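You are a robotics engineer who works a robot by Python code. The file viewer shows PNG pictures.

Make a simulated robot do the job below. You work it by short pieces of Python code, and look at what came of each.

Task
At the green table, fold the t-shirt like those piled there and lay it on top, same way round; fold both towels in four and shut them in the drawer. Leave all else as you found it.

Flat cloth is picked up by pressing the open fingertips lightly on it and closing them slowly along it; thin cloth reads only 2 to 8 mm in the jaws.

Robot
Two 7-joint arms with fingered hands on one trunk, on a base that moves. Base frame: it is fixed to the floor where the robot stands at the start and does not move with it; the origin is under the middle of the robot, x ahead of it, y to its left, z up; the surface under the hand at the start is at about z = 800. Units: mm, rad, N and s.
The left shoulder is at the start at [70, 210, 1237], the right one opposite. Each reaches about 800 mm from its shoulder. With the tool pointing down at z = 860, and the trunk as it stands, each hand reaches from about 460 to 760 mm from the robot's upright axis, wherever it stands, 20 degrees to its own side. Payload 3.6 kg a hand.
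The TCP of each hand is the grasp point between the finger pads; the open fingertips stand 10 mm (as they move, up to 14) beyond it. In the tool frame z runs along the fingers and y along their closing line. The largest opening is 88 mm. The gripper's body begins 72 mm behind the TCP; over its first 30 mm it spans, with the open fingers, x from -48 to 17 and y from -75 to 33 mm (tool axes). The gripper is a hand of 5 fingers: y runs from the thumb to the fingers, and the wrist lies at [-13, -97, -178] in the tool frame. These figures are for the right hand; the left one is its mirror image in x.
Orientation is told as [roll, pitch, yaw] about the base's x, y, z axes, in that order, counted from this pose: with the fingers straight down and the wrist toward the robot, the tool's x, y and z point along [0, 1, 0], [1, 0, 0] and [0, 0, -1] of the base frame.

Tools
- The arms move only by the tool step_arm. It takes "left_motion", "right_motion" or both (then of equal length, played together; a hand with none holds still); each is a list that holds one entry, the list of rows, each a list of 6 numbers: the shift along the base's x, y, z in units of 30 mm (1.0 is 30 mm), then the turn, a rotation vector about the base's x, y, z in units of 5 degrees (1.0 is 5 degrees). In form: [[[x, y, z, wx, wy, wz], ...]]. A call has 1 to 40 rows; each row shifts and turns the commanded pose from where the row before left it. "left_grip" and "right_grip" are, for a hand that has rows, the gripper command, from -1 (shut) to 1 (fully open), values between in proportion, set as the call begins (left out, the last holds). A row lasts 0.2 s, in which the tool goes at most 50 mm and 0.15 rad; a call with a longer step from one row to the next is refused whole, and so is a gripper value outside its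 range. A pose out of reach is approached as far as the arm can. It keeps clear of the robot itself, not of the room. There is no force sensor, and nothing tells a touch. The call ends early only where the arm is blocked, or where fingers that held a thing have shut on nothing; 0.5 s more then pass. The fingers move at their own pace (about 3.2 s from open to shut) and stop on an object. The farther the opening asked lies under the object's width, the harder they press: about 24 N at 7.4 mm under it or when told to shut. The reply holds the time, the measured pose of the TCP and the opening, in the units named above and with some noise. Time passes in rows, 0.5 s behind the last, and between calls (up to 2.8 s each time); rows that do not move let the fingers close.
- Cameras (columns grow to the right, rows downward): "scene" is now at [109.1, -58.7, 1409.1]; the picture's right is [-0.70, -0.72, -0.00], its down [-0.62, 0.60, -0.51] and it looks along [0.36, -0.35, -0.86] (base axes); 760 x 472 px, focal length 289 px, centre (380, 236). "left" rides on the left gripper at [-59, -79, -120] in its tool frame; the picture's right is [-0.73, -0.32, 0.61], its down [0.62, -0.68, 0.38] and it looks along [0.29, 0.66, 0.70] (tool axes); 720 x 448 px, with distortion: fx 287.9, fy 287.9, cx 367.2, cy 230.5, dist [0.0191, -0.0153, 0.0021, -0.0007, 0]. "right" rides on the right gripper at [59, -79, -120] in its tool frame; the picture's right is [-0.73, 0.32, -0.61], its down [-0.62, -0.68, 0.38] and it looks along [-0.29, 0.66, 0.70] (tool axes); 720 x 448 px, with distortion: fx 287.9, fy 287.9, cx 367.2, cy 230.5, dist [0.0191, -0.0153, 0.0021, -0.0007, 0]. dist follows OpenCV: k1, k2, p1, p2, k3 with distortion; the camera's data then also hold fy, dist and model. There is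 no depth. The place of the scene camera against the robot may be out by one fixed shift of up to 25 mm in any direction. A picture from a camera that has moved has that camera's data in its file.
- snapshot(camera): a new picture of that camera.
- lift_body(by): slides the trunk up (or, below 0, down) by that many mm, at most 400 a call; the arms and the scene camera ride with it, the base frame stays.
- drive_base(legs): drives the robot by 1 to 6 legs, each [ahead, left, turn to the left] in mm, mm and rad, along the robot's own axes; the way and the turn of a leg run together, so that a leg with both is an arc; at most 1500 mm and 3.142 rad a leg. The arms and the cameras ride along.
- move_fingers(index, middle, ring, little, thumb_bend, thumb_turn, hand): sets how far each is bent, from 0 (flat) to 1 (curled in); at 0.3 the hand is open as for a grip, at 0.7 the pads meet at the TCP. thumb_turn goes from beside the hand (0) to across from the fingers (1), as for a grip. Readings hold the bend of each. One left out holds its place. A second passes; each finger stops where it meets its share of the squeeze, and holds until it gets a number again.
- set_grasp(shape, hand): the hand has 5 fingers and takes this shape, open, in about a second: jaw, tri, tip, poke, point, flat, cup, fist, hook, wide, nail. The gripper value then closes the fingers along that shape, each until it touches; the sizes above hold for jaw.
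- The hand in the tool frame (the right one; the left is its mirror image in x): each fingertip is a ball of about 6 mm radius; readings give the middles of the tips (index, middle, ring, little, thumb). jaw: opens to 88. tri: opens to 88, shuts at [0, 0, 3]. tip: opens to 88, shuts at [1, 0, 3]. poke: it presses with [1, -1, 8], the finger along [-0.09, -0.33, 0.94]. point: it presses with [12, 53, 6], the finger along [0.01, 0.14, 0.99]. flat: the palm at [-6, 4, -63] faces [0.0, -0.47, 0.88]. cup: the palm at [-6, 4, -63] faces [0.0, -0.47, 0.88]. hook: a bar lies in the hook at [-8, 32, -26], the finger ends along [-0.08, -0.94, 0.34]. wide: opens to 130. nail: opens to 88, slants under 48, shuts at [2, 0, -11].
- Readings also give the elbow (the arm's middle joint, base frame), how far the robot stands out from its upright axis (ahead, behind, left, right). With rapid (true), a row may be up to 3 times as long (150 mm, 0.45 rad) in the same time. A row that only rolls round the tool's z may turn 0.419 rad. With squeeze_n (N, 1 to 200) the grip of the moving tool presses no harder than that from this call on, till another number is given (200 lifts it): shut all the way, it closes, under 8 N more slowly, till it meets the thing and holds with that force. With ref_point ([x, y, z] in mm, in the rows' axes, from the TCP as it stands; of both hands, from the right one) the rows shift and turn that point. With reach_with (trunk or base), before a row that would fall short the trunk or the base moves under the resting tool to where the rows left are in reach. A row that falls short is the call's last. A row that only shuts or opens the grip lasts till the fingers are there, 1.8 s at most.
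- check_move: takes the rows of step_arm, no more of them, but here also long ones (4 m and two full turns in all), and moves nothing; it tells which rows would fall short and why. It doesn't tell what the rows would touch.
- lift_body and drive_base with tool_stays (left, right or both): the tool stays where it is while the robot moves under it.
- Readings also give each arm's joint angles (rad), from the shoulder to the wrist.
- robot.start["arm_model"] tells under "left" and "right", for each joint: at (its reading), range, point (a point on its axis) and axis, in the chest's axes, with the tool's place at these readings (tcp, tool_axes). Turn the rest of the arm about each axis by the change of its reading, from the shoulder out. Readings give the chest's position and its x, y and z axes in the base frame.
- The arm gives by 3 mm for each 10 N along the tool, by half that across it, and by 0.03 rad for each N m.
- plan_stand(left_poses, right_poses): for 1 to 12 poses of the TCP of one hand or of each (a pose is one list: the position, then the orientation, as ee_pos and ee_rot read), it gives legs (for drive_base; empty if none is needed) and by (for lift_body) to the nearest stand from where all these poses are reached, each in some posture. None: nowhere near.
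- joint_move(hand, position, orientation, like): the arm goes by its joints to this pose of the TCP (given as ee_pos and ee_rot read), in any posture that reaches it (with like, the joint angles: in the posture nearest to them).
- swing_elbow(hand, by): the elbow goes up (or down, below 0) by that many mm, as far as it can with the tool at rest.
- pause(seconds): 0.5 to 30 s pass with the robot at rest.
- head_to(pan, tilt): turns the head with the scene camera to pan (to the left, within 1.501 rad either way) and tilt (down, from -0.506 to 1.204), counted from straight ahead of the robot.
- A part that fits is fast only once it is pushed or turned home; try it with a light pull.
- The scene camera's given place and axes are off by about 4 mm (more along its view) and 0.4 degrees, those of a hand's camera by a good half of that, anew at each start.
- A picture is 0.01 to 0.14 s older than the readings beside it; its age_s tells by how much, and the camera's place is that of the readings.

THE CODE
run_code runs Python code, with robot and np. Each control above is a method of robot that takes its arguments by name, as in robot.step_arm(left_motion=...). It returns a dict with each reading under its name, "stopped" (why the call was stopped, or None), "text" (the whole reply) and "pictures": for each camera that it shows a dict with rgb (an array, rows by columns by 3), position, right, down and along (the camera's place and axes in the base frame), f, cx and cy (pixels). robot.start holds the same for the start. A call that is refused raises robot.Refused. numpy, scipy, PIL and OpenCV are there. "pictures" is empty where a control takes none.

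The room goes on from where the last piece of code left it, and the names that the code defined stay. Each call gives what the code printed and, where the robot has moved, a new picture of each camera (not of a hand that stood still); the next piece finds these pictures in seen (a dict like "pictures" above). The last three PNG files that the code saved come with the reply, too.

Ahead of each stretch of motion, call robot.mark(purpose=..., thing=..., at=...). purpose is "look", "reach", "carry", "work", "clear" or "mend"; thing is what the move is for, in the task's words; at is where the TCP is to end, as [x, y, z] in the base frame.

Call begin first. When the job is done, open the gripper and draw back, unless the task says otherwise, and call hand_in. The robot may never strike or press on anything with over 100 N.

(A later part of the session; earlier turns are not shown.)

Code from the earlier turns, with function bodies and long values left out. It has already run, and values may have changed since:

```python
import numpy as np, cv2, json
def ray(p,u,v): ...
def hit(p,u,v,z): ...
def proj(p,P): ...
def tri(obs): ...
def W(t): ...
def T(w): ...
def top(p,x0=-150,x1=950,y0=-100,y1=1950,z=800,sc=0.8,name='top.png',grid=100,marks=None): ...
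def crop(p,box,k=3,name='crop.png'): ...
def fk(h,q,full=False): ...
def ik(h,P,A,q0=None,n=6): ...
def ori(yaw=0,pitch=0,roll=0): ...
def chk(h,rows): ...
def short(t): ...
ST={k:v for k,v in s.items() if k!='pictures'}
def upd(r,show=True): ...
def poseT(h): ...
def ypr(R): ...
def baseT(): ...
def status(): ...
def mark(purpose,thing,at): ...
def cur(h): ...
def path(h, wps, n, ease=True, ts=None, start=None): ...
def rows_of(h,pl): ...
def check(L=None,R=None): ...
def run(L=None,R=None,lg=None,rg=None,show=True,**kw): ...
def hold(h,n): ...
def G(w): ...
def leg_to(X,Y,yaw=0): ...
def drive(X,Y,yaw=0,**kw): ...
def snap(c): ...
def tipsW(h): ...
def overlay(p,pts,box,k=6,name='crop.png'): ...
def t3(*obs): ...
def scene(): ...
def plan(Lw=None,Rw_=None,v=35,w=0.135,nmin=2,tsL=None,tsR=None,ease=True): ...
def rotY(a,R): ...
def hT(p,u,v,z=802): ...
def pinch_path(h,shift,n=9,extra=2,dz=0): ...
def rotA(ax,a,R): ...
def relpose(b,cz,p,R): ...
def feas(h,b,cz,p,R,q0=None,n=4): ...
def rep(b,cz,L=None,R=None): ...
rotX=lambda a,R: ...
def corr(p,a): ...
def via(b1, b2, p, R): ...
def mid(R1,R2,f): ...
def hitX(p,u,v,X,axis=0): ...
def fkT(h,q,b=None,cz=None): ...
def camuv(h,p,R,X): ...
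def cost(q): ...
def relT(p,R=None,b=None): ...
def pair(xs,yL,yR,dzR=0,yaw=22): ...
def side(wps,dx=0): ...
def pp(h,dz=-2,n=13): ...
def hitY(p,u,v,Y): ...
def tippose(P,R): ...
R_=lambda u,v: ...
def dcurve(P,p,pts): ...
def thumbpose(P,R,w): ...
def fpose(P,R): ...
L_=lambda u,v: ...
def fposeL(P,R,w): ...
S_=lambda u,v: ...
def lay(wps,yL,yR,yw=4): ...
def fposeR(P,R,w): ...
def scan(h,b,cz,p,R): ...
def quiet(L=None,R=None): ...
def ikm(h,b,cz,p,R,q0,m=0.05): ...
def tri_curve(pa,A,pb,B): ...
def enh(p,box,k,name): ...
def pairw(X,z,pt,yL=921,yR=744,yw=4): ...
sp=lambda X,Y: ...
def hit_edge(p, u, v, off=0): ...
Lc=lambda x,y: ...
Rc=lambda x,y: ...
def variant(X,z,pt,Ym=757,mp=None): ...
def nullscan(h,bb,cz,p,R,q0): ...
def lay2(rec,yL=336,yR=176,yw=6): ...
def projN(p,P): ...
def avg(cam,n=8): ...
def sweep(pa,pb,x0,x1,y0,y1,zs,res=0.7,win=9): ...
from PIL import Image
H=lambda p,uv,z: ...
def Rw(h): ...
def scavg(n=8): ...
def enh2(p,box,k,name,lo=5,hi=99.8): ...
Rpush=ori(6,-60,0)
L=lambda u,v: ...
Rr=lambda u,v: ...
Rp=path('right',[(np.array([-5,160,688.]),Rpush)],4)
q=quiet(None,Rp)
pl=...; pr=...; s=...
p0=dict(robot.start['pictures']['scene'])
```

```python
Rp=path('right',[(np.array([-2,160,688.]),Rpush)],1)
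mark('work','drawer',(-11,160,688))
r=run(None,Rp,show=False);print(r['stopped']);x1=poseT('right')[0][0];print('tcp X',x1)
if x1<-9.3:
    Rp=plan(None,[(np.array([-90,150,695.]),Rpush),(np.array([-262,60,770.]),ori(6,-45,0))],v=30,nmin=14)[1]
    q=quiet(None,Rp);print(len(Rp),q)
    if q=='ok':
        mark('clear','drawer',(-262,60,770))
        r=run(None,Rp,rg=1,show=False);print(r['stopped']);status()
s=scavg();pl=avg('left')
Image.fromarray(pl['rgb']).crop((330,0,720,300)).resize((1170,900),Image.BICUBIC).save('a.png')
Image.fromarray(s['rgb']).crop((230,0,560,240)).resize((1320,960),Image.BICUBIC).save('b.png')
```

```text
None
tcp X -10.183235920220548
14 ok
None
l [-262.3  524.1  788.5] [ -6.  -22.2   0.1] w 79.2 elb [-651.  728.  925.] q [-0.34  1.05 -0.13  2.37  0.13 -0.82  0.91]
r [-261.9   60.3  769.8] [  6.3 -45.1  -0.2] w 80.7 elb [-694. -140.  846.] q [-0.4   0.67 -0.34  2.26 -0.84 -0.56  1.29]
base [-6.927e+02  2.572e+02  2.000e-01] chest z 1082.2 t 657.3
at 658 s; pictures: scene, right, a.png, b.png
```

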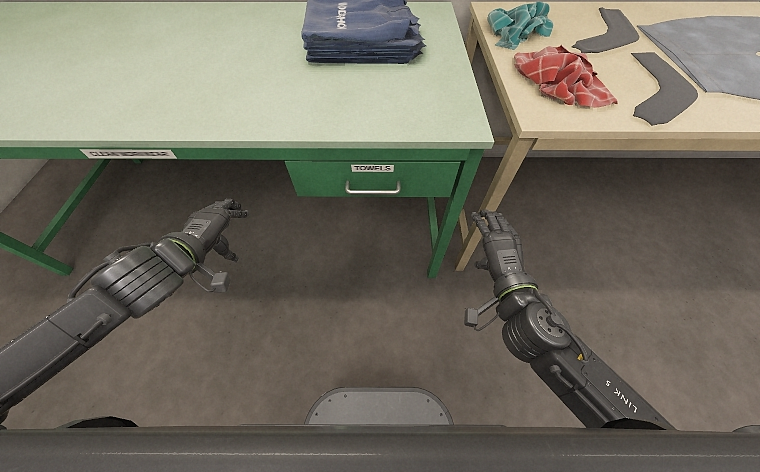

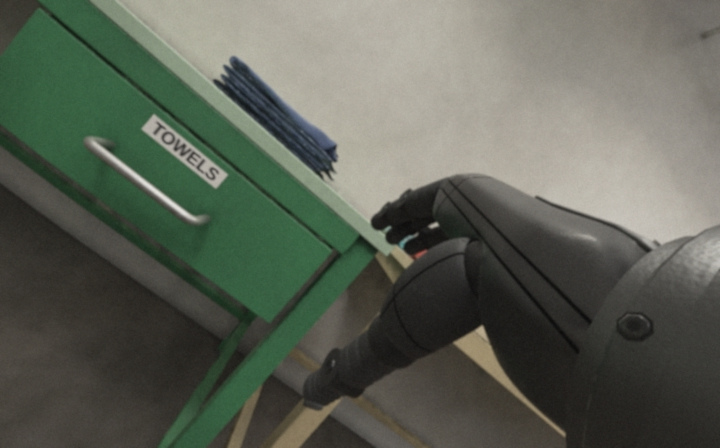

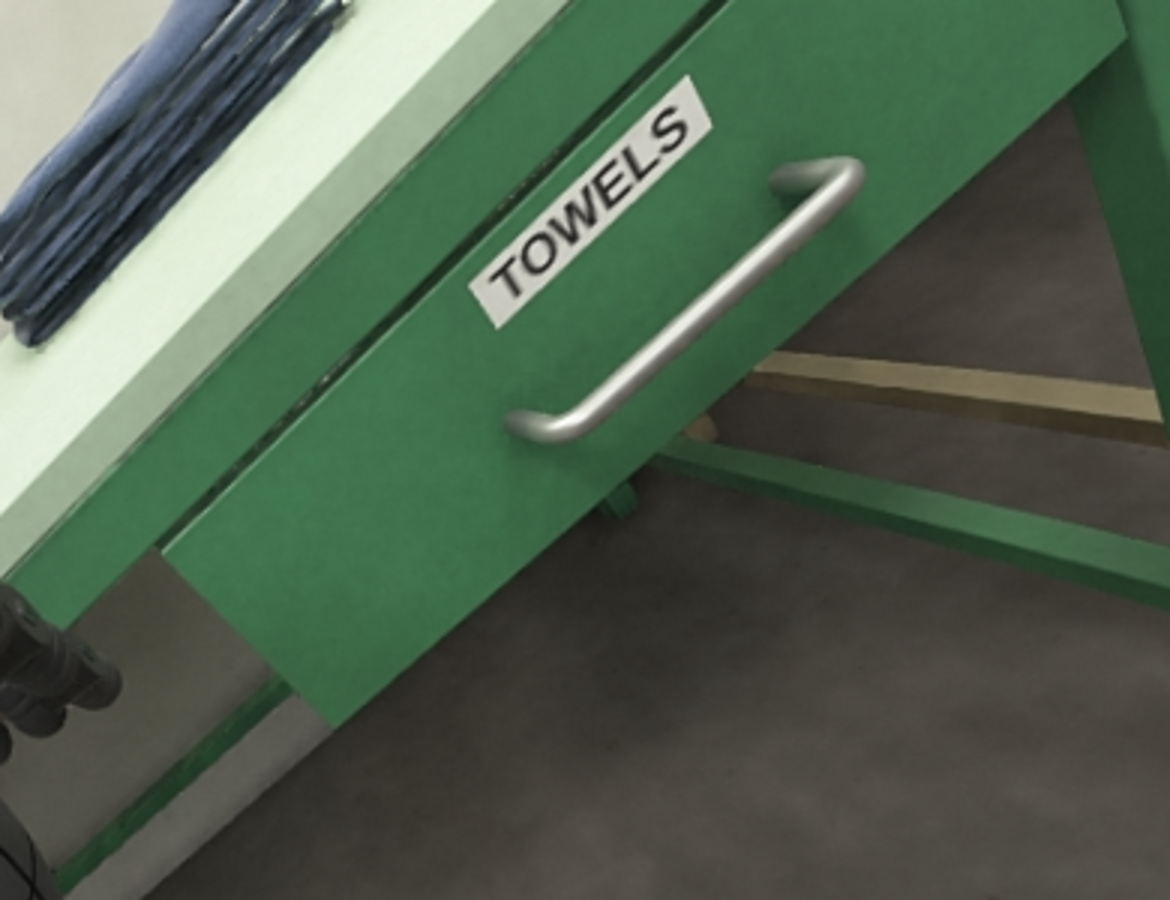

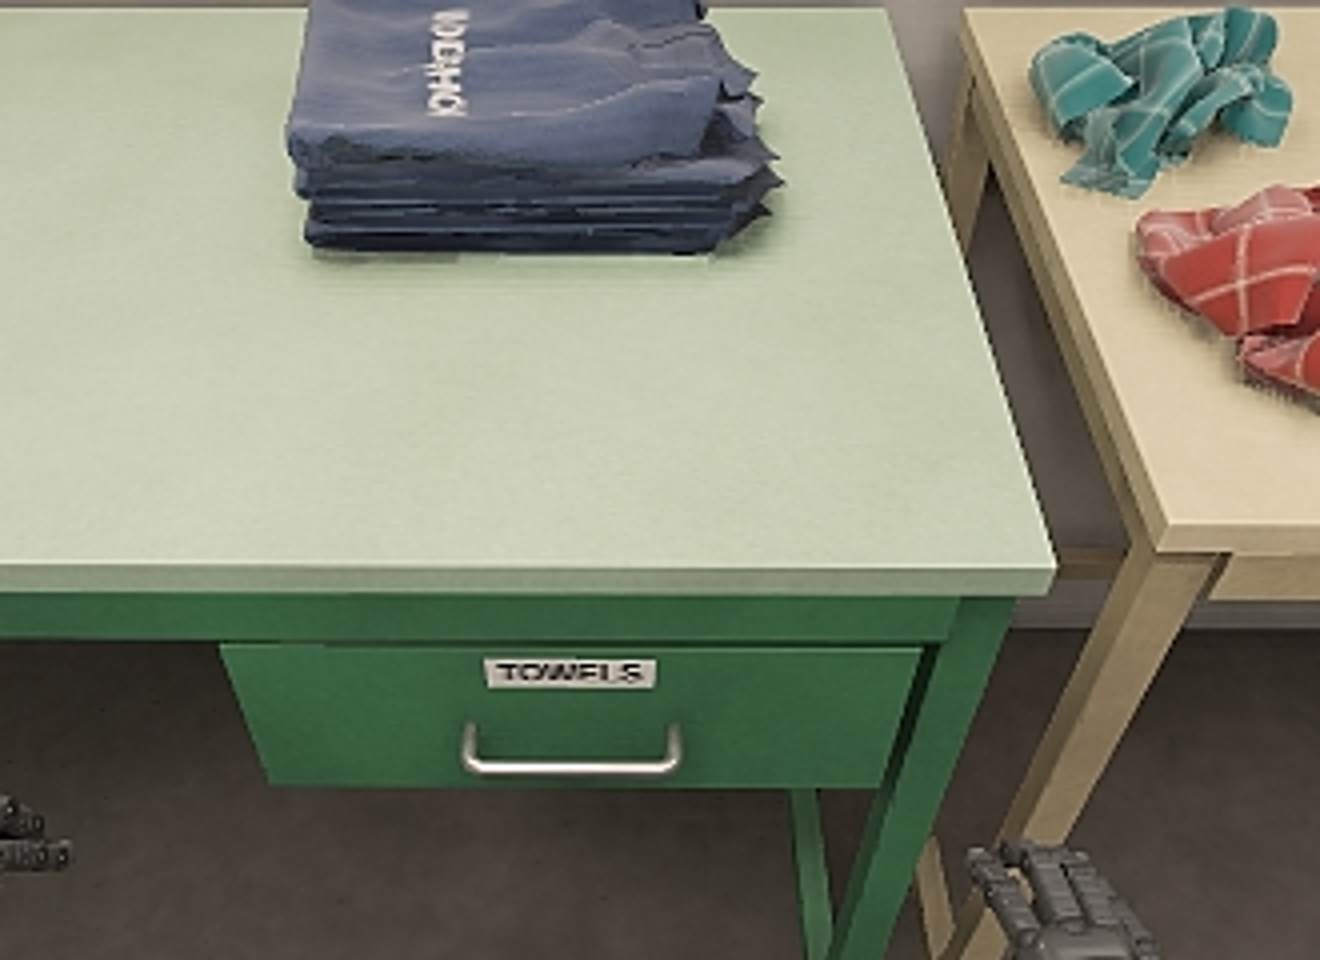

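Request:
hand_in()

```text
Handed in.
```

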